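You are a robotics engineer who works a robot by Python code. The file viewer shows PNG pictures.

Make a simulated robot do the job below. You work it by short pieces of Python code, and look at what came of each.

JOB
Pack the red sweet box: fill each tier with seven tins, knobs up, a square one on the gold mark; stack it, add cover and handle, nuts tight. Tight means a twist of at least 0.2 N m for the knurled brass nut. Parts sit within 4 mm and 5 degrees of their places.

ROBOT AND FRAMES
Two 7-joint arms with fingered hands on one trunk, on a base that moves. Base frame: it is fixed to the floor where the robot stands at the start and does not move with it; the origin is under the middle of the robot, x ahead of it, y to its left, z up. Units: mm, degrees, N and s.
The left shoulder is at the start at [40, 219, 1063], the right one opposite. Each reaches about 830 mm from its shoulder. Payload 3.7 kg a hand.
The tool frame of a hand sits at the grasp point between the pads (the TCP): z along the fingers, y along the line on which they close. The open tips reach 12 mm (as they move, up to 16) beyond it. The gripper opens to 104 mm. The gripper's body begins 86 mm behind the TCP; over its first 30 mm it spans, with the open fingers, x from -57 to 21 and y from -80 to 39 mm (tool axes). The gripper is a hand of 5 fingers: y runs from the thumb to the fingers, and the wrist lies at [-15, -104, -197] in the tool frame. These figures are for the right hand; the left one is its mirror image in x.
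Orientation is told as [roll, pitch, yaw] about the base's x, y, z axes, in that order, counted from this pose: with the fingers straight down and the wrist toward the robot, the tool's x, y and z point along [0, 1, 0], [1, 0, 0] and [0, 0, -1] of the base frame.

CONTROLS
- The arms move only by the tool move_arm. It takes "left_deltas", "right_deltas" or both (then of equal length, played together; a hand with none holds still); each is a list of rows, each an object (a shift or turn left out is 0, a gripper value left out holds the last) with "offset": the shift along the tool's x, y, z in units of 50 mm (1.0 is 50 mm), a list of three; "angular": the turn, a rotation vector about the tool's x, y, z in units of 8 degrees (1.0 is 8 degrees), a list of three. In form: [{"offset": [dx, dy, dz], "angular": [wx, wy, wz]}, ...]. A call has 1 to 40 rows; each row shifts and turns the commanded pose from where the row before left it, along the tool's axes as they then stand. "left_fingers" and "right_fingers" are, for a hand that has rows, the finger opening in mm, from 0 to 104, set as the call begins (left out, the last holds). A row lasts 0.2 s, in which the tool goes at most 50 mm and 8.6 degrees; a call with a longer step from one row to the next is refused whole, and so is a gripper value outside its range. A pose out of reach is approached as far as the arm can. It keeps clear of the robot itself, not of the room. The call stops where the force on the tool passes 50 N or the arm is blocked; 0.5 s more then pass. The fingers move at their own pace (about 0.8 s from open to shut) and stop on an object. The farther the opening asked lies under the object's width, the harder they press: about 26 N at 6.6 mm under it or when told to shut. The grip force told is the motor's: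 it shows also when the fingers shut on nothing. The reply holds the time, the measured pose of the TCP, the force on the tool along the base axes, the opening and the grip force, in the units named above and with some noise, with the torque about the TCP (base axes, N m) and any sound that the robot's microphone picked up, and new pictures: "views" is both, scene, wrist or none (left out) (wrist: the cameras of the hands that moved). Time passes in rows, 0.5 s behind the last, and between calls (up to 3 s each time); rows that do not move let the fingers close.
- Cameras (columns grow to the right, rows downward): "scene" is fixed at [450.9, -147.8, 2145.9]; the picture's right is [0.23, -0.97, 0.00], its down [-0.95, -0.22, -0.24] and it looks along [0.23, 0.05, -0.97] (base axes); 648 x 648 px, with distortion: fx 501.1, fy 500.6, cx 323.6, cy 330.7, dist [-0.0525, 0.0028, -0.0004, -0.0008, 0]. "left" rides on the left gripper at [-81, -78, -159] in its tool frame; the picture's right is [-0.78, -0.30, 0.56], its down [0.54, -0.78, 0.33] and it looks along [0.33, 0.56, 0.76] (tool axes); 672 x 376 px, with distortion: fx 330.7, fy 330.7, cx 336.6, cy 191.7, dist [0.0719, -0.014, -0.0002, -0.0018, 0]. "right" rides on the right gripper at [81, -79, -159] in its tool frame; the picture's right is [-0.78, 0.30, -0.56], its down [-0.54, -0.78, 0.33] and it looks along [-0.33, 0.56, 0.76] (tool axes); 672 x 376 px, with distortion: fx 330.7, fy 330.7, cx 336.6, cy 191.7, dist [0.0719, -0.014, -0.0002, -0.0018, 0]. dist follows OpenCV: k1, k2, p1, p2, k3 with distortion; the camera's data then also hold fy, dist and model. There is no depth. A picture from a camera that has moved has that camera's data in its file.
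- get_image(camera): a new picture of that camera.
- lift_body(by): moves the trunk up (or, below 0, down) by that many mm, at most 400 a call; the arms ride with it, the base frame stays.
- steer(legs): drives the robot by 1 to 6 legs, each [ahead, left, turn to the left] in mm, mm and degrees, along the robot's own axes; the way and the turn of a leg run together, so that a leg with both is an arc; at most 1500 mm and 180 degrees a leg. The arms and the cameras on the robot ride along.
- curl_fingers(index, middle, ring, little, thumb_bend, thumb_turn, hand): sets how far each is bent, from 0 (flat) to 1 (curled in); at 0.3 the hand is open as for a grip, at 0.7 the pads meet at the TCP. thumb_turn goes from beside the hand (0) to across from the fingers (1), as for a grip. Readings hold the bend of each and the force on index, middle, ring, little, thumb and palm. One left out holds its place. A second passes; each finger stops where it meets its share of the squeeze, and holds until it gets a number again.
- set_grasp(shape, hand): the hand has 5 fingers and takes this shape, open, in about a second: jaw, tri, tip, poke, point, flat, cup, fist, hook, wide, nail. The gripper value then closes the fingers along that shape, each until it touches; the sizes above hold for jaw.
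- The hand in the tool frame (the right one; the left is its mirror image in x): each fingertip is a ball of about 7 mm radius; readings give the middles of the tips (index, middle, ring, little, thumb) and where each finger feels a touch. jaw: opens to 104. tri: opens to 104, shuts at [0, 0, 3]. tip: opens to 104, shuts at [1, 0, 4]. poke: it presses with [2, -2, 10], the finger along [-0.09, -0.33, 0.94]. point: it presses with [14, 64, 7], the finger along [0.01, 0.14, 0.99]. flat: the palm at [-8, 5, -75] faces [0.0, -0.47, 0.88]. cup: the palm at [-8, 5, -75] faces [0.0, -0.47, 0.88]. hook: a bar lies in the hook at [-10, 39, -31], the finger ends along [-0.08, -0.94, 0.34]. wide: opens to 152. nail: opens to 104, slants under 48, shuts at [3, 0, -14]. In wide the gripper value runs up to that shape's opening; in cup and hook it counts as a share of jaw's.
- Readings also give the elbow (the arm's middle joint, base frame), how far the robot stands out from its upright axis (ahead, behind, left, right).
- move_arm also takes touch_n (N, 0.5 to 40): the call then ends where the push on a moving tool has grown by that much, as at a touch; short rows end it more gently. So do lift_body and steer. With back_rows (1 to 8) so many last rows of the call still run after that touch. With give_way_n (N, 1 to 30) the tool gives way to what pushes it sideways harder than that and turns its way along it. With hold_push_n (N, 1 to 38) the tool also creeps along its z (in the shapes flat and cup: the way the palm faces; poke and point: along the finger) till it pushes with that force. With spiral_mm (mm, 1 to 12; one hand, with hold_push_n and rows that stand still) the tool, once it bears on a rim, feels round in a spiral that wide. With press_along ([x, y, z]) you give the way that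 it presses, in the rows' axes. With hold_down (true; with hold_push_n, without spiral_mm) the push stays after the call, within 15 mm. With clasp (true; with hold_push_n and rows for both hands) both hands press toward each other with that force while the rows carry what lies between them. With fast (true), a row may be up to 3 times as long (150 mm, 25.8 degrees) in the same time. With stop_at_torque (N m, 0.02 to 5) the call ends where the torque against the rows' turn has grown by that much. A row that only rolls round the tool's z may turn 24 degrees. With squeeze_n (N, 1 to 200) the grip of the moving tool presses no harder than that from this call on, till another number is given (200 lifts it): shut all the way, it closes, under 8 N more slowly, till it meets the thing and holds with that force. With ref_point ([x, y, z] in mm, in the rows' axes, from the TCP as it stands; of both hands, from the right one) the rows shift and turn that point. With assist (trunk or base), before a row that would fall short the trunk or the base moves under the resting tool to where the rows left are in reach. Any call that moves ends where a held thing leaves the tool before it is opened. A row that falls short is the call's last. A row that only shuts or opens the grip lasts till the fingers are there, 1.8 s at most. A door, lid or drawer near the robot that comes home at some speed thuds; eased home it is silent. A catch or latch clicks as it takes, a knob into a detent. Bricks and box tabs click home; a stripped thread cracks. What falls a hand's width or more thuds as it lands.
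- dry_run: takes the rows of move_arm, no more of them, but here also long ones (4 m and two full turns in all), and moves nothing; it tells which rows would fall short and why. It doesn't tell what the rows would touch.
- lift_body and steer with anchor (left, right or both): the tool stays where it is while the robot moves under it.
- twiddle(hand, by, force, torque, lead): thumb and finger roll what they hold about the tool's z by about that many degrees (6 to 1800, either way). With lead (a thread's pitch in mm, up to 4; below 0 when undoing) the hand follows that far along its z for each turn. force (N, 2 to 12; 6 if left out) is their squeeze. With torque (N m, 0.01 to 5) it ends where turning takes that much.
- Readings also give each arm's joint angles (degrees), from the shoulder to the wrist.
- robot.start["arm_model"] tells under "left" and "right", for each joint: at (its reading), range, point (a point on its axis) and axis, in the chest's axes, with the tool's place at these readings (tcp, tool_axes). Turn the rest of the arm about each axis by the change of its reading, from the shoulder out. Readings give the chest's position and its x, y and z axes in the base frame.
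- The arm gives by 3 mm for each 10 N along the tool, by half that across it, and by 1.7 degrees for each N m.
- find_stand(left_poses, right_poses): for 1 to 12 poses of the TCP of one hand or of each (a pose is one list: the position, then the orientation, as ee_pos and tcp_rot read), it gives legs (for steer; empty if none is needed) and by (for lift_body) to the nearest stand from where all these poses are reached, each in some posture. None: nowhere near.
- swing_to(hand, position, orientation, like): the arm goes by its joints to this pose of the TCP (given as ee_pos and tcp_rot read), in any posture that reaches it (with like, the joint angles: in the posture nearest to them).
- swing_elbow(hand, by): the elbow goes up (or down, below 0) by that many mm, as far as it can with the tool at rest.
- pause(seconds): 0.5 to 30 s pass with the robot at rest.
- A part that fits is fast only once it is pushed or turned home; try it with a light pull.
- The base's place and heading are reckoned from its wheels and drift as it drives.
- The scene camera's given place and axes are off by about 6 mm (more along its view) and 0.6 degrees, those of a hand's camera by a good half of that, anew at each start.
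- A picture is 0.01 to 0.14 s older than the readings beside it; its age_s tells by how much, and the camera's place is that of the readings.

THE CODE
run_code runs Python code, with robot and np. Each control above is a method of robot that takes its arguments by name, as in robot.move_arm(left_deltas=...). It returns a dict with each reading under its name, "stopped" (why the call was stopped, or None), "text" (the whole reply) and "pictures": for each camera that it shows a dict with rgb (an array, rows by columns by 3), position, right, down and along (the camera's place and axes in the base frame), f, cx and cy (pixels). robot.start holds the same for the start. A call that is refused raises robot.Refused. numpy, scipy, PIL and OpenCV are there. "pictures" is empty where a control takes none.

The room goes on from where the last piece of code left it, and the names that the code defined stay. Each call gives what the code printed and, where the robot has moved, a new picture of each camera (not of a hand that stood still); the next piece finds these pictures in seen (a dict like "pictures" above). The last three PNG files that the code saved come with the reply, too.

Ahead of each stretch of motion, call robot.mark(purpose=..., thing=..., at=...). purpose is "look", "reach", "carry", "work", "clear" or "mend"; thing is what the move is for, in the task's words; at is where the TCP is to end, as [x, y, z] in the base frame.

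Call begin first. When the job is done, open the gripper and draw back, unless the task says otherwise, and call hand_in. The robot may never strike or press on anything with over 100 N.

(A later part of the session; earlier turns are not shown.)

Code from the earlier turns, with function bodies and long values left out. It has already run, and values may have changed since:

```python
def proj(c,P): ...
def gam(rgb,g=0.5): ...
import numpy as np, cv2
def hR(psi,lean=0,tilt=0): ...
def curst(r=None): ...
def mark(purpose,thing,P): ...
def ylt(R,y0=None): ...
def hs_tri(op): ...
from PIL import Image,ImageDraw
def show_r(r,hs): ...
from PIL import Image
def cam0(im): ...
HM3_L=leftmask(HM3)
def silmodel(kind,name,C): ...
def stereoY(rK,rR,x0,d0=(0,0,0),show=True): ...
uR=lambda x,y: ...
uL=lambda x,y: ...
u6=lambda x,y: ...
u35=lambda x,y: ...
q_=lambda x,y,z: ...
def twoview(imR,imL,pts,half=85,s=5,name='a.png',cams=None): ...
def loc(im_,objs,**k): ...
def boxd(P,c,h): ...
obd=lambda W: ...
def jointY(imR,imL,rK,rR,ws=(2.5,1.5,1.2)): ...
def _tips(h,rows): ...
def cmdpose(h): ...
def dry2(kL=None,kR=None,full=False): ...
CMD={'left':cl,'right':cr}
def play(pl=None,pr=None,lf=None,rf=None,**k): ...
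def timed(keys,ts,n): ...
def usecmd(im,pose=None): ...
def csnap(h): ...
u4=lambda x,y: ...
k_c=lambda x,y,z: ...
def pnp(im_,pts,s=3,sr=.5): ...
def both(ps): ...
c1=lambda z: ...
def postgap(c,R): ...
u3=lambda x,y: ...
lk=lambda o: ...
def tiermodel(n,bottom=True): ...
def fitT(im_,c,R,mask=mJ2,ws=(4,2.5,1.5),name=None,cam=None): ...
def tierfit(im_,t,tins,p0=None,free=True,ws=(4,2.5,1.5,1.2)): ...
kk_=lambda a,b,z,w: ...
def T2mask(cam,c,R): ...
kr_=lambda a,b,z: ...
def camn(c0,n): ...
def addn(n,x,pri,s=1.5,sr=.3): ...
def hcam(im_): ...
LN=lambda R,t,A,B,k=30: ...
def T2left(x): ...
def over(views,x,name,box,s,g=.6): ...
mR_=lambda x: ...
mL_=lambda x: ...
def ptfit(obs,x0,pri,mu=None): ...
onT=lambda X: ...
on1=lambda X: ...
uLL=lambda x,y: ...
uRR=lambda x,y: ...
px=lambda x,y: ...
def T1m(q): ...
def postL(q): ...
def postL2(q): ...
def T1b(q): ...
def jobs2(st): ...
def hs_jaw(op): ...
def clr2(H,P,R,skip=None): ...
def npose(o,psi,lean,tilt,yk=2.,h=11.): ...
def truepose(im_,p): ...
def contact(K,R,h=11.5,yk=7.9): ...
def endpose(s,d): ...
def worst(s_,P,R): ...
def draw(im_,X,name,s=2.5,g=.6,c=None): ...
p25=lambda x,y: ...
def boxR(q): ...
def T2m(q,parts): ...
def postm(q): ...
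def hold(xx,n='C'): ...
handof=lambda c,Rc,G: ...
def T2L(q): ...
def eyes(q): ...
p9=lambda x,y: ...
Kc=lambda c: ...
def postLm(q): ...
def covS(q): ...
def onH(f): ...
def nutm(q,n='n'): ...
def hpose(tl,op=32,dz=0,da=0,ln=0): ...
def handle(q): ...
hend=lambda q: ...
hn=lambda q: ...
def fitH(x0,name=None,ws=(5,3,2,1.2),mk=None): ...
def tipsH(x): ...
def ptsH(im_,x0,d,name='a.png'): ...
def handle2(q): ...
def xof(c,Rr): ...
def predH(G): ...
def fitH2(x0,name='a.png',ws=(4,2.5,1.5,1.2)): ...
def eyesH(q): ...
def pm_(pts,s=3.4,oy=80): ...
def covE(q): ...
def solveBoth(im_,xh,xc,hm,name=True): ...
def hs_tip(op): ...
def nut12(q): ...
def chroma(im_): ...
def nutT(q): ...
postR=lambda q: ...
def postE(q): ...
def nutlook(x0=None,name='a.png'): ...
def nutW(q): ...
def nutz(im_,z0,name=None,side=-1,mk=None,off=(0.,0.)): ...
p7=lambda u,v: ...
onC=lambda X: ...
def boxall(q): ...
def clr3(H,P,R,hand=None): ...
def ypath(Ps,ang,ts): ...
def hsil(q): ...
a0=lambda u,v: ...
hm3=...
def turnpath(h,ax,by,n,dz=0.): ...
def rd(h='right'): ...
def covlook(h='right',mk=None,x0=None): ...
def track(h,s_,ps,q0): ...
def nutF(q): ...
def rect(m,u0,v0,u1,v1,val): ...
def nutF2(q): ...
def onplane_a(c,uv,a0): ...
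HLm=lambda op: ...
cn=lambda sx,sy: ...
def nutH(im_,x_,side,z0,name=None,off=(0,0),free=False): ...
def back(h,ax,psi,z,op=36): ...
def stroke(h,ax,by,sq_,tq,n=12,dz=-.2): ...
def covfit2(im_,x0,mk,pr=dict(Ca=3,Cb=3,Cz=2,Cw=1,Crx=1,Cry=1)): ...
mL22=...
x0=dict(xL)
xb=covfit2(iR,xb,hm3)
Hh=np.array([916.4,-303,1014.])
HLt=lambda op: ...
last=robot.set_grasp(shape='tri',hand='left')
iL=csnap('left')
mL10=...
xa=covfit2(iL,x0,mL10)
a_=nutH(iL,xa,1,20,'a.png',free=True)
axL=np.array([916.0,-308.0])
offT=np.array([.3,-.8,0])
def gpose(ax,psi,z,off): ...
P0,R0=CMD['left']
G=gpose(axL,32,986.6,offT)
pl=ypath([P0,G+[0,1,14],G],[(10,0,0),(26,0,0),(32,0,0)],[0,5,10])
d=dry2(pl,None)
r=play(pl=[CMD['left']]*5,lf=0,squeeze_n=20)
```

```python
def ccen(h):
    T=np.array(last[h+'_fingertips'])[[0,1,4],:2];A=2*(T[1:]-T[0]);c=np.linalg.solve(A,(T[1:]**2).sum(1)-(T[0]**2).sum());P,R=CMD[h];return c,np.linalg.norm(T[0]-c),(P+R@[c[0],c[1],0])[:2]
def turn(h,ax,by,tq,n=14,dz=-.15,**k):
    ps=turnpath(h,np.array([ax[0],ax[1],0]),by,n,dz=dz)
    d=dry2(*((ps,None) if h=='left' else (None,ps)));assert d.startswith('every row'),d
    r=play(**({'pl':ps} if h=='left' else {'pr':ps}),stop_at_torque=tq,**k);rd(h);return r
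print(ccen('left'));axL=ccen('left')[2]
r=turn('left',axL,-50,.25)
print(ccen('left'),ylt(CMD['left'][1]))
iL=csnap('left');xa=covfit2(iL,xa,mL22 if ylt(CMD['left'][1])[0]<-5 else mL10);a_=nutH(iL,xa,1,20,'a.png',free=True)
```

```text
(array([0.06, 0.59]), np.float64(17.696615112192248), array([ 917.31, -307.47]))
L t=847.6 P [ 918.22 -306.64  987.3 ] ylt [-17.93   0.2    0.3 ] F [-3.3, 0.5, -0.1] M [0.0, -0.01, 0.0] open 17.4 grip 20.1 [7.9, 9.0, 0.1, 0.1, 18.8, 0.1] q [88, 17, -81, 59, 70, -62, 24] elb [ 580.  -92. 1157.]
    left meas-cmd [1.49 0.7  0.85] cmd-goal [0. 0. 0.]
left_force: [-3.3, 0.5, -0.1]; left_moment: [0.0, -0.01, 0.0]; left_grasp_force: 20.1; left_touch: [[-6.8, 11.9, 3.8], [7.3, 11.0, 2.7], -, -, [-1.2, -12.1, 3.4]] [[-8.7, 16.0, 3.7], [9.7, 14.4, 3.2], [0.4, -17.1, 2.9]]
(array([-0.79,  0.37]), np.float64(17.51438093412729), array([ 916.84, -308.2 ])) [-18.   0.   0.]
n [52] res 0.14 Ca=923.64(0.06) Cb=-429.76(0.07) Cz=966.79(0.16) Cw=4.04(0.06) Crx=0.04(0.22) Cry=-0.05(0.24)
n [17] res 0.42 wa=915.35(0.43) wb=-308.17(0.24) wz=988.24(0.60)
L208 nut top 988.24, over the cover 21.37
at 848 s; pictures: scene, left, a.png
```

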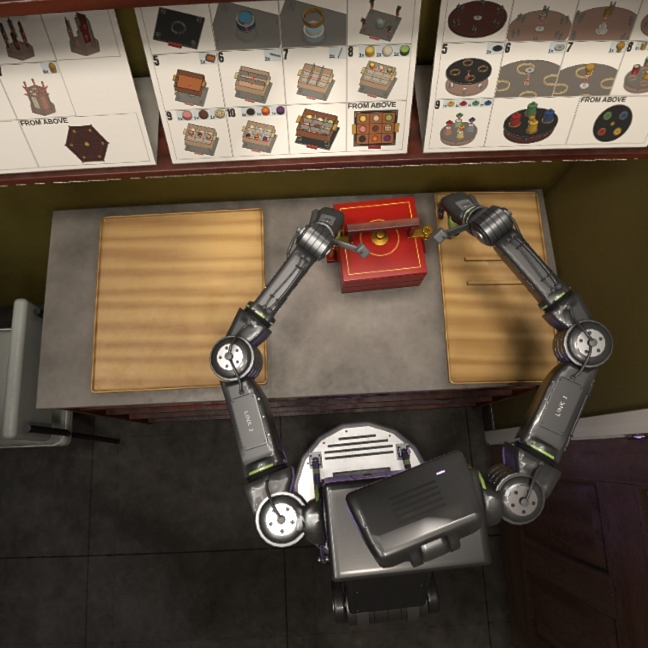

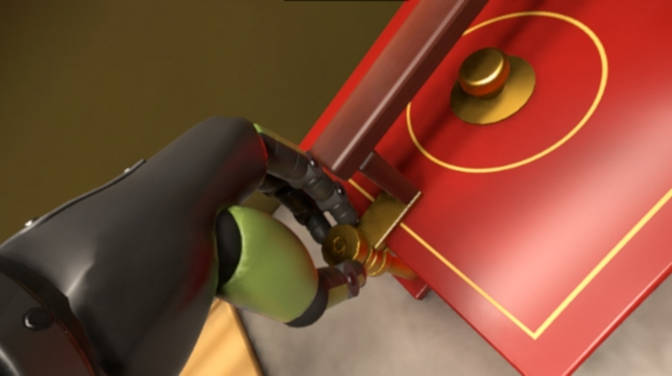

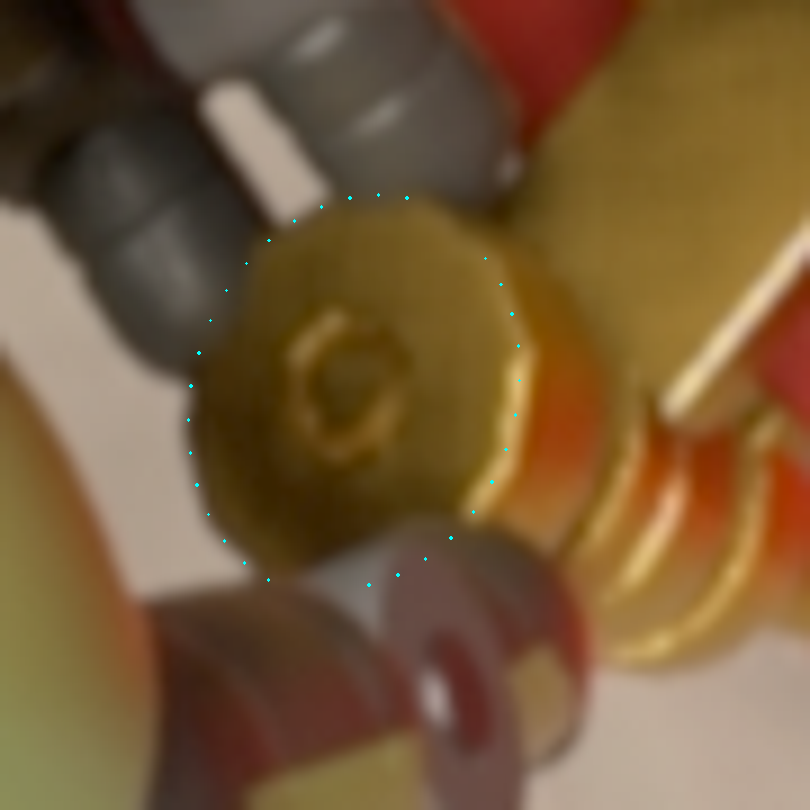

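```python
def back3(h,ax,psi,z,off,op=34):
    P,R=CMD[h];p0=ylt(R)[0];n=max(3,int(np.ceil(abs(psi-p0)/7.)));u=np.linspace(0,1,n+1);u=.75*u+.25*(1-np.cos(np.pi*u))/2
    T=gpose(ax,psi,z,off);ps=[(P,R)]+[(P+(T-P)*f,hR(p0+(psi-p0)*f)) for f in u]
    d=dry2(*((ps,None) if h=='left' else (None,ps)));assert d.startswith('every row'),d
    return play(**({'pl':ps,'lf':op} if h=='left' else {'pr':ps,'rf':op}))
def stroke3(h,ax,by,sq_,tq,n=11,dz=-.2,wait=3):
    ps=[CMD[h]]*wait+turnpath(h,np.array([ax[0],ax[1],0]),by,n,dz=dz)
    d=dry2(*((ps,None) if h=='left' else (None,ps)));assert d.startswith('every row'),d
    r=play(**({'pl':ps,'lf':0} if h=='left' else {'pr':ps,'rf':0}),squeeze_n=sq_,stop_at_torque=tq);rd(h);print('   axis',ccen(h),'psi',ylt(CMD[h][1])[0]);return r
axL=np.array([916.2,-307.7]);offT=np.array([0,.4,0]);zL=986.2
for k in range(3):
    r=back3('left',axL,35,zL,offT)
    r=stroke3('left',axL,-55,20,.25);zL-=.2
    if r['stopped'] or abs(r['left_moment'][2])>.12 or np.linalg.norm(r['left_force'])>7: break
iL=csnap('left');xa=covfit2(iL,xa,mL22 if ylt(CMD['left'][1])[0]<-5 else mL10);a_=nutH(iL,xa,1,20,'a.png',free=True)
iR=csnap('right');xb=covfit2(iR,xb,hm3);b_=nutH(iR,xb,-1,20,'b.png',free=True)
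```

```text
L t=850.8 P [ 916.34 -309.11  987.9 ] ylt [35.47  0.    0.  ] F [-0.5, -0.7, -0.7] M [0.0, 0.01, 0.0] open 35.0 grip 0.1 [0.1, 0.0, 0.1, 0.0, 0.0, 0.0] q [92, 3, -88, 49, 53, -86, 80] elb [ 593. -167. 1172.]
    left meas-cmd [ 0.47 -1.18  1.7 ] cmd-goal [0. 0. 0.]
L t=854.5 P [ 916.48 -305.81  987.7 ] ylt [-19.93   0.1    0.2 ] F [-3.0, 2.5, 0.3] M [-0.01, -0.03, 0.01] open 17.5 grip 20.2 [8.7, 8.2, 0.1, 0.1, 18.7, 0.0] q [88, 17, -82, 59, 72, -61, 21] elb [ 579.  -92. 1157.]
    left meas-cmd [0.66 1.75 1.7 ] cmd-goal [0. 0. 0.]
left_force: [-3.0, 2.5, 0.3]; left_moment: [-0.01, -0.03, 0.01]; left_grasp_force: 20.2; left_touch: [[-7.6, 12.0, 3.6], [7.9, 11.2, 3.0], -, -, [-0.8, -11.1, 3.4]] [[-7.6, 16.9, 4.1], [9.6, 15.1, 4.0], [-0.2, -15.2, 3.4]]
   axis (array([-0.5 ,  1.63]), np.float64(16.835724404624518), array([ 917.19, -308.59])) psi -20.0
L t=857.9 P [ 916.7  -308.59  987.2 ] ylt [35.47 -0.1  -0.  ] F [0.0, 0.0, -0.2] M [0.01, 0.02, -0.01] open 34.9 grip 0.0 [0.0, 0.1, 0.1, 0.1, 0.0, 0.0] q [92, 3, -88, 49, 54, -85, 80] elb [ 591. -167. 1174.]
    left meas-cmd [ 0.83 -0.66  1.2 ] cmd-goal [0. 0. 0.]
L t=861.9 P [ 915.37 -309.24  988.  ] ylt [-19.53   0.3    0.1 ] F [-3.1, 0.8, 1.2] M [0.03, 0.02, 0.06] open 17.3 grip 20.0 [7.8, 9.0, 0.0, 0.0, 18.7, 0.0] q [88, 17, -81, 59, 70, -62, 22] elb [ 578.  -94. 1156.]
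    left meas-cmd [-0.46 -1.67  2.2 ] cmd-goal [0. 0. 0.]
left_force: [-3.1, 0.8, 1.2]; left_moment: [0.03, 0.02, 0.06]; left_grasp_force: 20.0; left_touch: [[-7.2, 11.6, 4.3], [7.8, 11.7, 4.1], -, -, [1.0, -11.9, 3.4]] [[-9.0, 15.1, 3.8], [9.5, 15.8, 3.8], [-1.3, -17.0, 3.9]]
   axis (array([0.82, 0.48]), np.float64(17.608835347581024), array([ 916.56, -306.96])) psi -20.0
L t=864.8 P [ 917.82 -309.75  988.4 ] ylt [35.57  0.2   0.  ] F [0.0, -0.1, 0.3] M [-0.01, -0.03, -0.03] open 34.1 grip 0.2 [0.1, 0.0, 0.0, 0.0, 0.0, 0.0] q [92, 3, -88, 49, 54, -85, 80] elb [ 593. -170. 1173.]
    left meas-cmd [ 1.95 -1.82  2.6 ] cmd-goal [0. 0. 0.]
L t=868.9 P [ 916.65 -308.78  986.8 ] ylt [-19.53   0.1    0.1 ] F [-2.4, -0.3, 0.2] M [0.02, -0.03, 0.15] open 17.1 grip 20.3 [6.9, 10.3, 0.0, 0.0, 20.2, 0.0] q [88, 17, -81, 59, 70, -62, 22] elb [ 580.  -93. 1157.]
    left meas-cmd [ 0.82 -1.22  1.2 ] cmd-goal [0. 0. 0.]
left_force: [-2.4, -0.3, 0.2]; left_moment: [0.02, -0.03, 0.15]; left_grasp_force: 20.3; left_touch: [[-6.6, 10.2, 2.9], [7.5, 11.6, 4.4], -, -, [-1.7, -12.4, 3.2]] [[-9.1, 14.0, 3.1], [8.6, 16.0, 4.8], [-1.8, -15.8, 2.9]]
   axis (array([1.36, 0.77]), np.float64(16.866090918376422), array([ 917.01, -306.55])) psi -20.0
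n [53] res 0.08 Ca=922.96(0.06) Cb=-429.08(0.07) Cz=965.43(0.16) Cw=3.79(0.06) Crx=0.20(0.22) Cry=0.02(0.24)
n [12] res 0.25 wa=914.96(0.44) wb=-307.48(0.25) wz=987.04(0.61)
L209 nut top 987.04, over the cover 21.19
n [41] res 0.11 Ca=925.00(0.11) Cb=-430.58(0.08) Cz=967.31(0.26) Cw=4.07(0.08) Crx=-0.15(0.31) Cry=-0.22(0.48)
n [18] res 0.27 wa=933.65(0.46) wb=-551.87(0.18) wz=988.54(0.79)
R210 nut top 988.54, over the cover 20.88
at 869 s; pictures: scene, a.png, b.png
```

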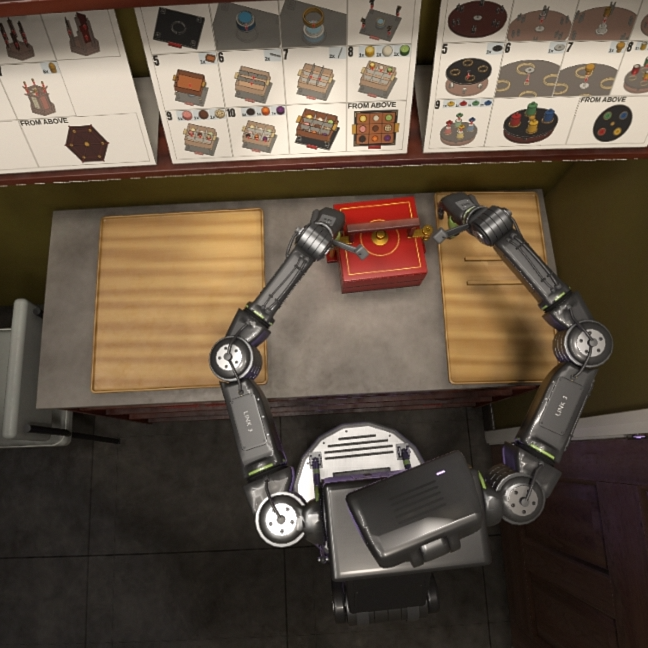

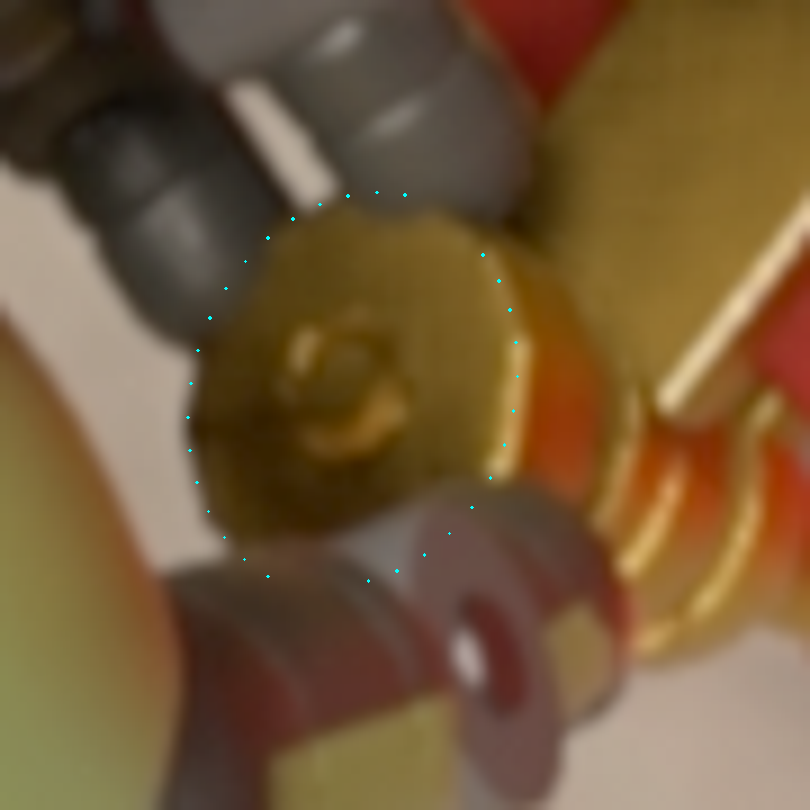

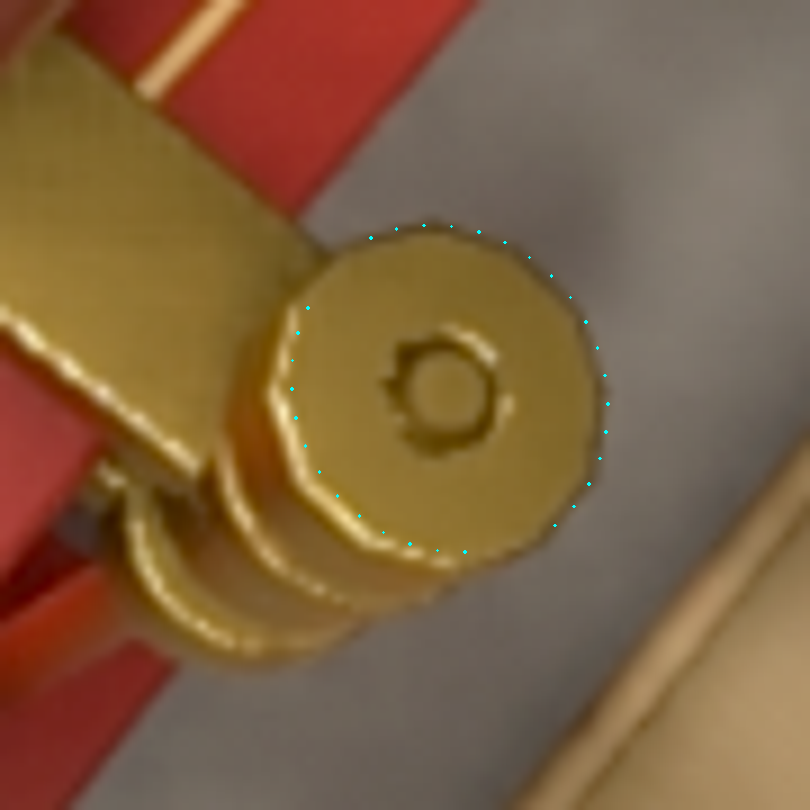

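```python
def mz(h,n=4):
    global last
    o=[last[h+'_moment'][2]]
    for i in range(n-1): last=robot.pause(seconds=.5);o.append(last[h+'_moment'][2])
    print('Mz',o,'mean %.3f'%np.mean(o));return np.mean(o)
axL=np.array([915.6,-307.5]);zL=983.6
r=back3('left',axL,30,zL,offT)
r=play(pl=[CMD['left']]*6,lf=0,squeeze_n=24);rd('left');print(ccen('left'))
r=turn('left',axL,-48,.28,n=20,dz=-.1);print(ccen('left'),ylt(CMD['left'][1]))
iL=csnap('left')
a=Image.fromarray(gam(iL['c']['rgb'],.7)).crop((280,180,420,320)).resize((980,980),Image.BICUBIC);a.save('a.png')
```

```text
L t=872.0 P [ 916.13 -309.46  985.4 ] ylt [30.37 -0.   -0.1 ] F [0.2, 0.2, 0.1] M [-0.03, 0.0, 0.0] open 34.6 grip 0.1 [0.1, 0.0, 0.1, 0.0, 0.1, 0.0] q [91, 5, -88, 52, 54, -83, 76] elb [ 590. -159. 1171.]
    left meas-cmd [ 0.88 -1.76  1.8 ] cmd-goal [0. 0. 0.]
L t=874.5 P [ 915.93 -309.09  985.8 ] ylt [30.27 -0.   -0.1 ] F [0.63, -0.11, 0.16] M [-0.01, -0.03, 0.02] open 18.7 grip 24.3 [9.1, 11.4, 0.0, 0.0, 19.9, 0.0] q [91, 5, -88, 53, 54, -83, 76] elb [ 593. -154. 1172.]
    left meas-cmd [ 0.68 -1.39  2.2 ] cmd-goal [0. 0. 0.]
left_force: [0.2, -1.2, 0.1]; left_mean force: [0.63, -0.11, 0.16]; left_moment: [-0.01, -0.03, 0.02]; left_grasp_force: 24.3; left_touch: [[-7.2, 12.5, 3.3], [8.3, 12.9, 4.5], -, -, [0.1, -10.9, 1.5]] [[-9.4, 16.5, 3.0], [9.2, 17.3, 3.9], [-1.3, -14.8, 2.2]]
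(array([0.52, 2.37]), np.float64(17.267057639626383), array([ 917.04, -306.06]))
L t=880.9 P [ 913.64 -309.77  986.1 ] ylt [-17.33   0.1    0.3 ] F [-1.8, -2.5, 0.0] M [0.02, 0.02, 0.29] open 17.4 grip 23.7 [8.6, 13.9, 0.0, 0.1, 25.8, 0.2] q [89, 17, -83, 60, 70, -61, 26] elb [ 581.  -91. 1158.]
    left meas-cmd [-1.58 -2.39  2.6 ] cmd-goal [0. 0. 0.]
left_force: [-1.8, -2.5, 0.0]; left_moment: [0.02, 0.02, 0.29]; left_grasp_force: 23.7; left_touch: [[-7.5, 10.5, 2.9], [7.0, 11.8, 4.1], -, -, [1.4, -12.0, 3.1]] [[-8.2, 15.0, 2.5], [9.2, 17.3, 3.9], [-1.0, -16.0, 2.9]]
(array([2.48, 1.15]), np.float64(17.495459603766395), array([ 917.08, -305.37])) [-18.   0.   0.]
at 881 s; pictures: scene, a.png
```

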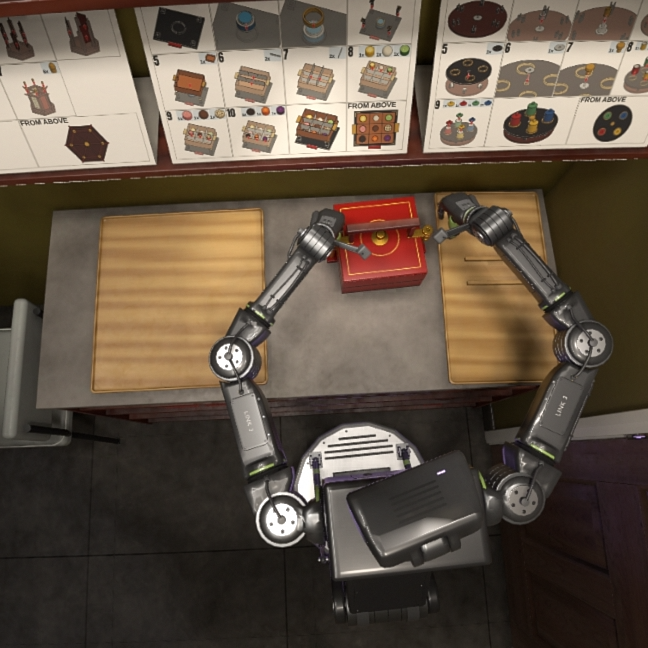

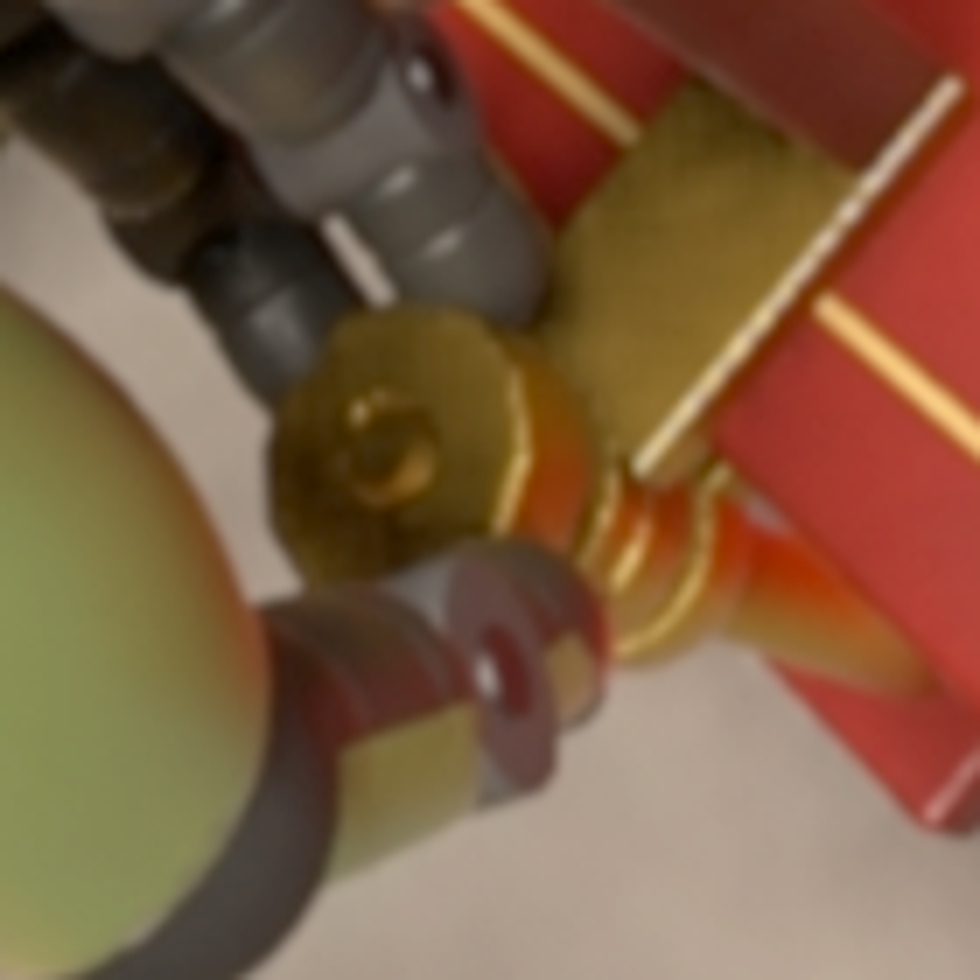

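```python
print('left cmd drift',cmdpose('left')[0]-CMD['left'][0],'right',cmdpose('right')[0]-CMD['right'][0]);CMD['left']=cmdpose('left');CMD['right']=cmdpose('right')
iR=csnap('right');xb=covfit2(iR,xb,hm3);b_=nutH(iR,xb,-1,20,'b.png',free=True)
axR=np.array([b_['wa'],b_['wb']]);offR=np.array([0,.3,0]);zR=b_['wz']-3.;print(axR,zR)
P0,R0=CMD['right'];G=gpose(axR,27,zR,offR)
pr=ypath([P0,G+[-4,-14,34],G+[0,0,15],G],[(14,0,0),(19,0,0),(25,0,0),(27,0,0)],[0,4,8,13])
print([min(clr3(hs_tri(max(38,104-18*i)),P,R).values()) for i,(P,R) in enumerate(pr)])
d=dry2(None,pr);print(d)
```

```text
left cmd drift [ 0.83 -1.65  2.5 ] right [0. 0. 0.]
n [41] res 0.14 Ca=924.98(0.11) Cb=-429.83(0.08) Cz=967.43(0.27) Cw=4.08(0.08) Crx=-0.16(0.31) Cry=-0.22(0.51)
n [18] res 0.27 wa=933.63(0.46) wb=-551.11(0.18) wz=988.93(0.79)
R212 nut top 988.93, over the cover 21.14
[ 933.63 -551.11] 985.9322522412067
[47.2, 40.6, 33.4, 26.2, 21.0, 19.0, 16.2, 13.9, 13.4, 12.2, 10.8, 9.3, 8.4, 7.4]
every row is in reach
at 881 s; pictures: scene, b.png
```

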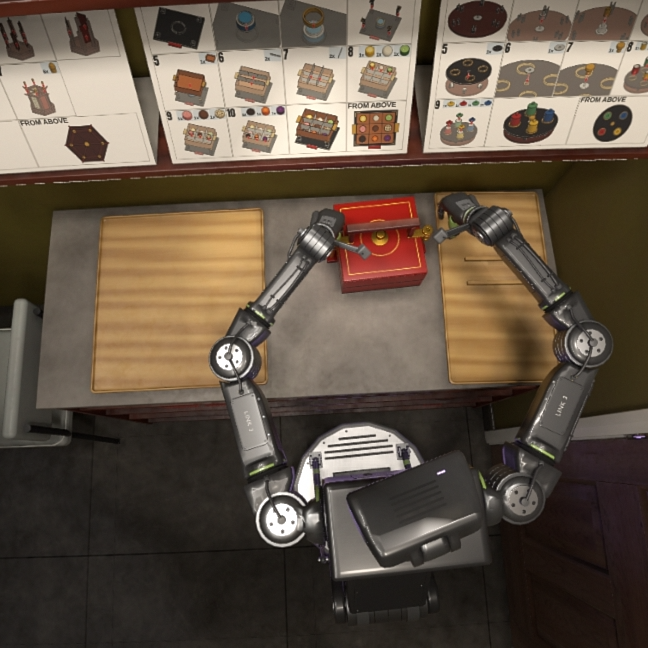

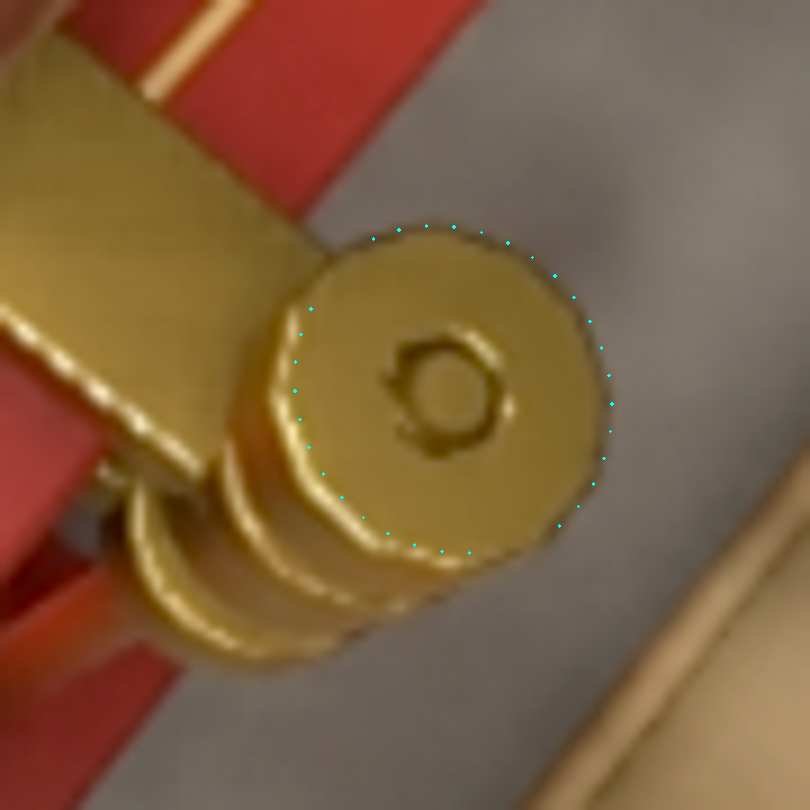

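```python
zR=985.2;G=gpose(axR,27,zR,offR)
pr=ypath([P0,G+[-4,-14,34],G+[0,0,15],G],[(14,0,0),(19,0,0),(25,0,0),(27,0,0)],[0,4,8,13])
mark('reach','brass nut',G)
last=robot.set_grasp(shape='tri',hand='right');print(last['left_moment'],last['left_force'])
r=play(pr=pr,rf=38);print(r['right_fingertips'],r['left_moment'],r['left_force'])
mark('work','brass nut',G)
r=play(pr=[CMD['right']]*5,rf=0,squeeze_n=22);rd('right');print(ccen('right'));rd('left')
```

```text
[0.03, 0.03, 0.29] [-2.5, -2.8, 0.1]
R t=884.9 P [ 932.63 -550.88  985.6 ] ylt [26.87  0.4   0.2 ] F [0.0, -0.2, -0.5] M [-0.02, -0.02, -0.01] open 38.8 grip 0.0 [0.1, 0.1, 0.0, 0.0, 0.0, 0.0] q [94, 31, -94, 61, 90, -53, 7] elb [ 585. -749. 1184.]
    right meas-cmd [-0.74  0.36  0.4 ] cmd-goal [0. 0. 0.]
[[8.9, 26.3, 3.9], [-8.9, 26.1, 4.3], [-25.4, -6.2, -54.7], [-36.7, -7.7, -61.8], [-0.3, -27.2, 2.7]] [0.02, -0.04, 0.32] [-2.2, -2.6, -0.1]
R t=886.8 P [ 934.43 -552.56  985.2 ] ylt [26.77  0.4   0.2 ] F [0.23, -0.25, 0.21] M [-0.01, -0.02, -0.03] open 19.2 grip 17.7 [8.1, 6.2, 0.1, 0.1, 15.0, 0.0] q [94, 31, -94, 61, 90, -53, 7] elb [ 585. -749. 1184.]
    right meas-cmd [ 1.06 -1.32  0.  ] cmd-goal [0. 0. 0.]
right_force: [0.5, -1.2, -0.4]; right_mean force: [0.23, -0.25, 0.21]; right_moment: [-0.01, -0.02, -0.03]; right_grasp_force: 17.7; right_touch: [[8.5, 12.2, 4.8], [-7.5, 9.6, 2.9], -, -, [1.1, -11.6, 1.5]] [[8.9, 15.4, 4.3], [-8.9, 13.4, 2.9], [0.2, -16.8, 2.2]]
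(array([1.61, 0.1 ]), np.float64(16.95358858423513), array([ 932.72, -549.77]))
left_force: [-2.1, -0.4, 0.2]; left_mean force: [-2.31, -2.18, -0.16]; left_moment: [0.0, 0.01, 0.3]; left_grasp_force: 24.1; left_touch: [[-6.6, 10.7, 2.8], [7.5, 12.8, 4.7], -, -, [1.4, -12.5, 3.0]] [[-8.2, 15.0, 2.5], [9.2, 17.3, 3.9], [-0.5, -16.3, 3.2]]
at 887 s; pictures: scene, right
```

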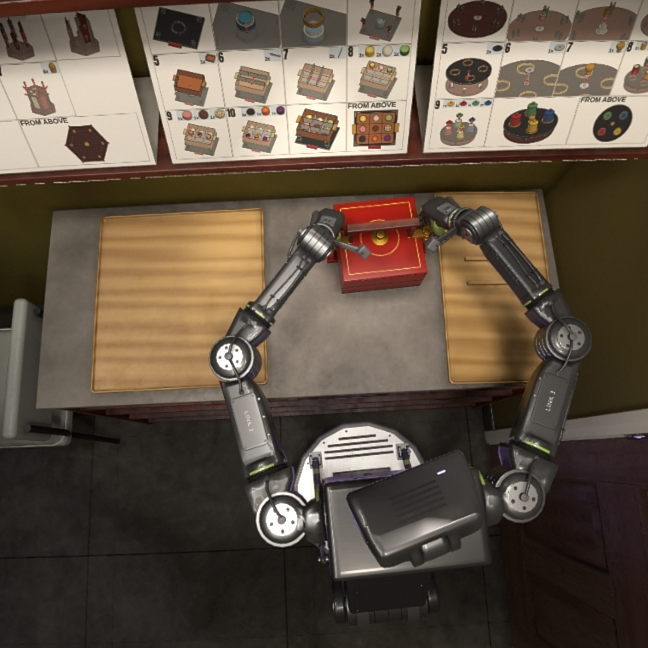

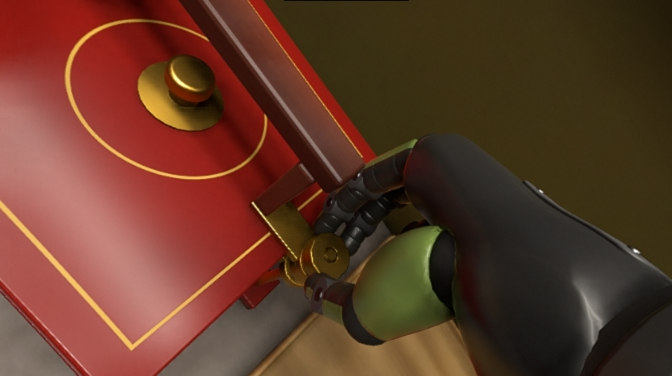

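```python
axR=np.array([933.1,-550.4])
r=turn('right',axR,-54,.28,n=14,dz=-.2);print(ccen('right'),ylt(CMD['right'][1]));rd('left')
```

```text
R t=890.7 P [ 931.66 -551.33  985.4 ] ylt [-27.03  -0.1    0.2 ] F [0.3, -1.9, 0.3] M [-0.03, -0.02, 0.16] open 16.6 grip 22.0 [12.8, 10.1, 0.0, 0.0, 21.3, 0.1] q [101, 21, -107, 63, 69, -72, 77] elb [ 600. -699. 1213.]
    right meas-cmd [-0.91 -0.22  0.4 ] cmd-goal [0. 0. 0.]
right_force: [0.3, -1.9, 0.3]; right_moment: [-0.03, -0.02, 0.16]; right_grasp_force: 22.0; right_touch: [[7.3, 12.8, 3.5], [-5.7, 10.5, 3.4], -, -, [0.6, -12.2, 2.0]] [[8.7, 15.1, 3.0], [-7.2, 15.5, 2.4], [-2.0, -17.4, 2.5]]
(array([ 0.36, -0.17]), np.float64(17.395057972946077), array([ 932.59, -550.72])) [-27.   0.   0.]
left_force: [-1.2, -2.9, -0.7]; left_moment: [-0.01, -0.03, 0.22]; left_grasp_force: 23.6; left_touch: [[-6.7, 11.1, 2.9], [7.2, 13.1, 4.0], -, -, [2.1, -10.5, 3.2]] [[-8.2, 15.0, 2.5], [9.2, 17.3, 3.9], [1.3, -16.3, 3.9]]
at 891 s; pictures: scene, right
```

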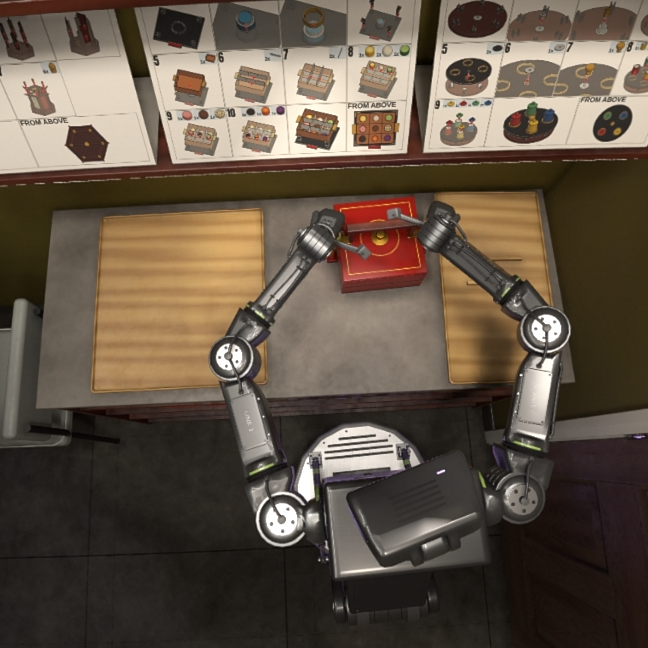

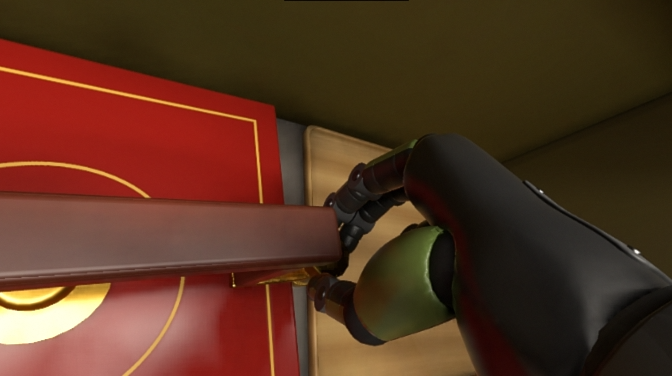

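```python
CMD['right']=cmdpose('right');axR=np.array([932.8,-550.6]);offR=np.array([0,0,0])
r=back3('right',axR,27,984.8,offR)
r=play(pr=[CMD['right']]*6,rf=0,squeeze_n=24);rd('right');print(ccen('right'))
r=turn('right',axR,-54,.3,n=18,dz=-.15);print(ccen('right'),ylt(CMD['right'][1]));rd('left')
```

```text
R t=893.5 P [ 931.69 -551.23  984.4 ] ylt [26.97  0.1  -0.1 ] F [-0.3, 0.2, -0.5] M [0.01, -0.05, 0.04] open 35.9 grip 0.2 [0.0, 0.1, 0.0, 0.0, 0.1, 0.0] q [96, 32, -97, 62, 91, -52, 8] elb [ 585. -753. 1186.]
    right meas-cmd [-1.11 -0.63 -0.4 ] cmd-goal [0. 0. 0.]
R t=895.8 P [ 933.21 -552.1   983.2 ] ylt [26.87  0.    0.  ] F [1.42, -0.05, 0.14] M [0.0, -0.05, -0.01] open 18.0 grip 24.1 [10.9, 13.1, 0.1, 0.1, 21.0, 0.0] q [96, 32, -97, 62, 91, -52, 8] elb [ 584. -753. 1185.]
    right meas-cmd [ 0.41 -1.5  -1.6 ] cmd-goal [0. 0. 0.]
right_force: [2.1, -0.4, -0.5]; right_mean force: [1.42, -0.05, 0.14]; right_moment: [0.0, -0.05, -0.01]; right_grasp_force: 24.1; right_touch: [[8.1, 12.1, 3.8], [-5.7, 11.9, 4.1], -, -, [0.7, -12.0, 1.8]] [[9.5, 16.1, 3.9], [-7.8, 15.2, 4.2], [-0.1, -16.6, 1.9]]
(array([1.63, 0.65]), np.float64(17.33775698620883), array([ 932.64, -548.85]))
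R t=902.7 P [ 934.03 -545.77  984.6 ] ylt [-26.03   0.3    0.  ] F [0.4, 7.4, 0.1] M [0.02, 0.02, 0.2] open 16.8 grip 24.1 [8.0, 17.7, 0.1, 0.0, 21.9, 0.1] q [101, 21, -108, 64, 69, -71, 77] elb [ 600. -699. 1215.]
    right meas-cmd [ 1.23  4.83 -0.05] cmd-goal [0. 0. 0.]
right_force: [0.4, 7.4, 0.1]; right_moment: [0.02, 0.02, 0.2]; right_grasp_force: 24.1; right_touch: [[3.9, 9.3, 3.2], [-8.3, 14.2, 3.6], -, -, [-0.6, -11.0, 1.9]] [[7.7, 13.1, 3.0], [-7.9, 18.6, 3.8], [-0.1, -16.6, 1.9]]
(array([-5.45,  0.68]), np.float64(18.087895714872328), array([ 930.93, -555.76])) [-27.   0.   0.]
left_force: [1.3, -2.9, 0.0]; left_moment: [-0.02, -0.03, 0.12]; left_grasp_force: 23.7; left_touch: [[-6.6, 11.0, 3.2], [7.7, 13.2, 4.4], -, -, [2.3, -10.8, 2.1]] [[-7.2, 14.5, 3.1], [8.5, 16.8, 3.5], [0.2, -16.6, 1.9]]
at 903 s; pictures: scene, right
```

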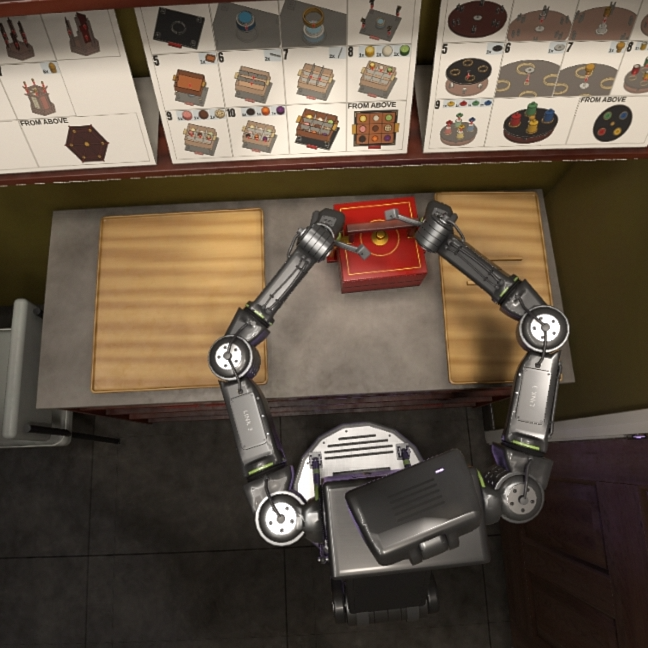

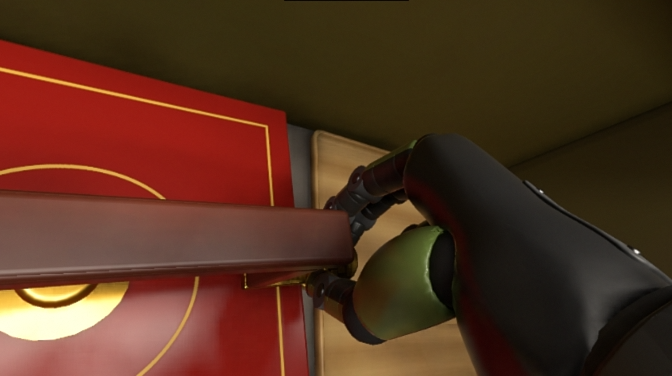

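```python
print('drift',cmdpose('right')[0]-CMD['right'][0],cmdpose('left')[0]-CMD['left'][0],curst());CMD['right']=cmdpose('right');CMD['left']=cmdpose('left')
r=back3('right',axR,27,984.8,offR,op=36);rd('left')
iR=csnap('right');xb=covfit2(iR,xb,hm3);b_=nutH(iR,xb,-1,20,'b.png',free=True);print(CMD['right'][0])
```

```text
drift [ 0.17 -0.18  0.35] [0. 0. 0.] [np.float64(251.82948528853984), np.float64(-399.56154288206346), np.float64(2.91413381250703), np.float64(1160.2)]
R t=906.9 P [ 933.28 -550.45  984.6 ] ylt [27.17  0.2  -0.  ] F [-0.3, 0.0, 0.7] M [-0.03, -0.01, 0.0] open 35.3 grip 0.1 [0.0, 0.0, 0.1, 0.0, 0.0, 0.1] q [95, 31, -96, 61, 91, -53, 7] elb [ 584. -751. 1184.]
    right meas-cmd [ 0.48  0.15 -0.2 ] cmd-goal [0. 0. 0.]
left_force: [0.7, -2.4, -0.3]; left_moment: [-0.02, 0.0, 0.11]; left_grasp_force: 24.3; left_touch: [[-7.0, 11.0, 3.0], [8.1, 12.9, 4.4], -, -, [1.6, -11.2, 2.4]] [[-9.3, 15.7, 2.7], [8.5, 16.8, 3.5], [0.2, -16.6, 1.9]]
n [60] res 0.23 Ca=924.67(0.06) Cb=-429.12(0.08) Cz=966.51(0.16) Cw=3.84(0.07) Crx=-0.07(0.14) Cry=-0.26(0.11)
n [18] res 0.29 wa=932.85(0.45) wb=-550.55(0.20) wz=987.39(0.60)
R213 nut top 987.39, over the cover 20.69
[ 932.8 -550.6  984.8]
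at 907 s; pictures: scene, right, b.png
```

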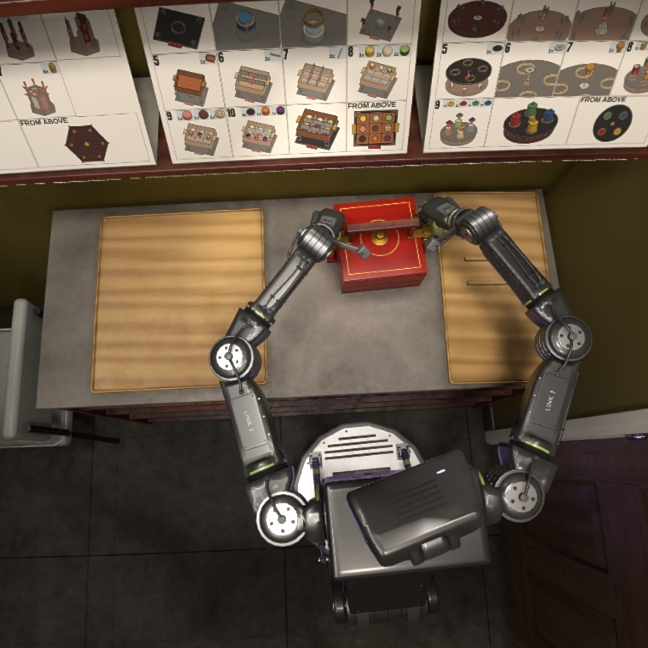

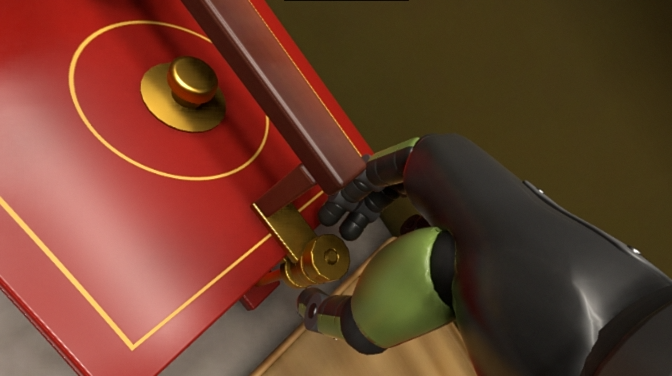

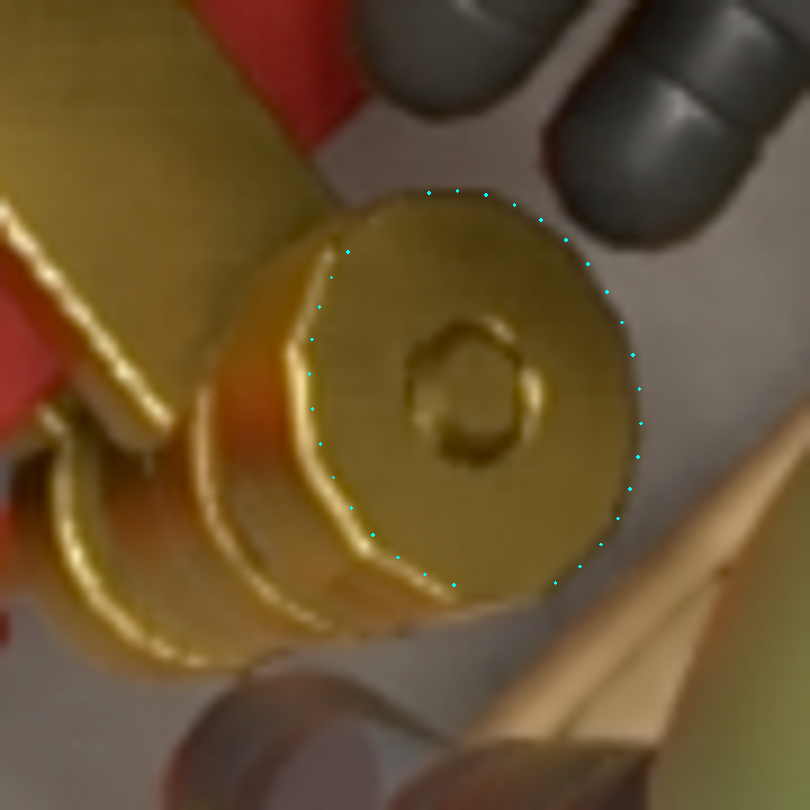

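```python
from scipy.ndimage import map_coordinates
def nutang(im_,x,name=None,rng=(-80,80)):
    "angle (mod 30) of the nut's corners, from the bright rim on the near side"
    c=cam0(im_);t=np.array([x['wa'],x['wb'],x['wz']-.3]);cp=np.array(c['position'] if isinstance(c,dict) and 'position' in c else c[0] if isinstance(c,(tuple,list)) else 0,float)
    g=gam(im_['c']['rgb'],.7).astype(float);u=np.arange(-17,17.01,.05);A,B=np.meshgrid(-u,-u,indexing='ij')
    X=np.c_[t[0]+A.ravel(),t[1]+B.ravel(),np.full(A.size,t[2])];uv=proj(c,X)
    I=np.stack([map_coordinates(g[...,k],[uv[:,1],uv[:,0]],order=3,mode='nearest') for k in range(3)],-1).reshape(len(u),len(u),3).clip(0,255).astype(np.uint8)
    a=Image.fromarray(I);d=ImageDraw.Draw(a);m=len(u)/2
    for k in range(0,360,10):
        r0=15.2 if k%30==0 else 16;d.line([(m-20*r0*np.sin(np.radians(k)),m-20*r0*np.cos(np.radians(k))),(m-20*16.8*np.sin(np.radians(k)),m-20*16.8*np.cos(np.radians(k)))],fill='cyan')
    if name: a.save(name)
    return a
A_=[nutang(iR,b_)]
A_[0].save('a.png')
```

```text
at 907 s; pictures: a.png
```

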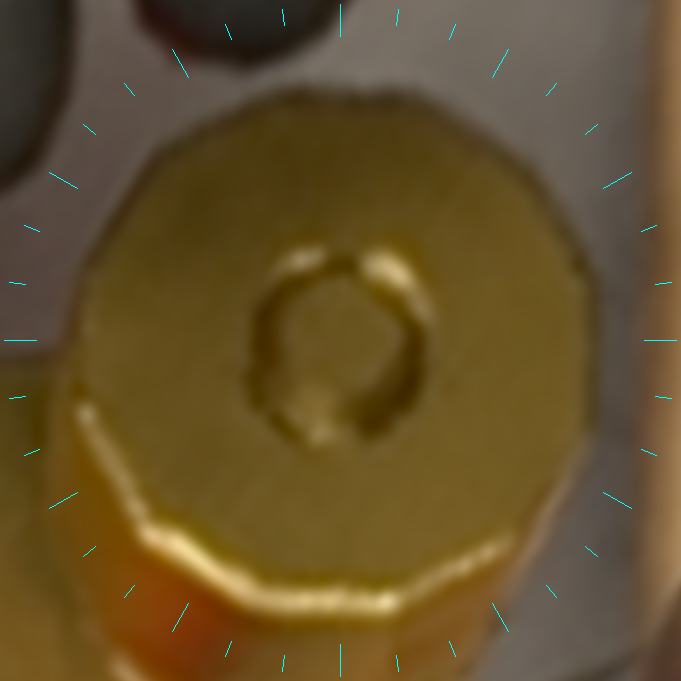

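```python
def steps(h,ax,step,nmax,goal):
    global last
    for k in range(nmax):
        ps=turnpath(h,np.array([ax[0],ax[1],0]),step,2,dz=-.02);ps=ps+[ps[-1]]
        import io,contextlib
        with contextlib.redirect_stdout(io.StringIO()): r=play(**({'pl':ps} if h=='left' else {'pr':ps}))
        c=ccen(h)[0];print('psi %.0f'%ylt(CMD[h][1])[0],'Mz',r[h+'_moment'][2],'F',r[h+'_force'],'fing',r[h+'_finger forces'],'nut in tool',c.round(1),'other Mz',r[('left' if h=='right' else 'right')+'_moment'][2],r['stopped'] or '',[l for l in r['text'].split('\n') if 'sound' in l or 'crack' in l])
        if r[h+'_moment'][2]>=goal or abs(c[0])>4 or np.linalg.norm(r[h+'_force'])>6 or r['stopped']: break
r=play(pr=[CMD['right']]*7,rf=0,squeeze_n=200);rd('right');print(ccen('right'))
steps('right',axR,-7,5,.28)
iR=csnap('right');xb=covfit2(iR,xb,hm3);b_=nutH(iR,xb,-1,20,None,free=True);nutang(iR,b_,'a.png')
```

```text
R t=909.3 P [ 932.64 -550.47  984.5 ] ylt [26.87  0.2   0.  ] F [-1.08, -0.17, 0.07] M [-0.02, 0.03, -0.01] open 16.3 grip 26.2 [14.0, 14.2, 0.0, 0.0, 24.6, 0.0] q [95, 31, -96, 61, 91, -53, 7] elb [ 584. -749. 1184.]
    right meas-cmd [-0.16  0.13 -0.3 ] cmd-goal [0. 0. 0.]
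right_force: [-3.0, -0.4, 0.1]; right_mean force: [-1.08, -0.17, 0.07]; right_moment: [-0.02, 0.03, -0.01]; right_grasp_force: 26.2; right_touch: [[5.6, 12.1, 4.4], [-6.1, 12.7, 3.2], -, -, [-0.3, -12.1, 3.6]] [[8.4, 15.1, 3.3], [-10.4, 15.0, 3.6], [0.7, -15.4, 3.6]]
(array([-0.93,  1.23]), np.float64(16.71193133872283), array([ 934.32, -550.87]))
psi 20 Mz 0.06 F [-2.6, -0.1, 0.5] fing [14.1, 15.1, 0.1, 0.0, 25.7, 0.0] nut in tool [0.1 0.1] other Mz 0.16  []
psi 13 Mz 0.17 F [-4.0, 0.7, 0.2] fing [15.4, 14.5, 0.0, 0.1, 25.4, 0.0] nut in tool [-2.3  0.8] other Mz 0.14  []
psi 6 Mz 0.23 F [-3.8, 1.9, 0.6] fing [18.2, 14.2, 0.1, 0.1, 25.5, 0.0] nut in tool [-2.3  0.5] other Mz 0.11  []
psi -1 Mz 0.32 F [-4.1, 0.1, 0.3] fing [18.7, 11.6, 0.0, 0.1, 26.4, 0.0] nut in tool [-1.   1.1] other Mz 0.17  []
n [29] res 0.15 Ca=927.53(0.13) Cb=-430.76(0.09) Cz=967.28(0.25) Cw=3.25(0.13) Crx=-0.07(0.20) Cry=0.27(0.16)
n [18] res 0.35 wa=934.50(0.33) wb=-552.63(0.36) wz=987.94(0.59)
R214 nut top 987.94, over the cover 20.54
at 913 s; pictures: scene, right, a.png
```

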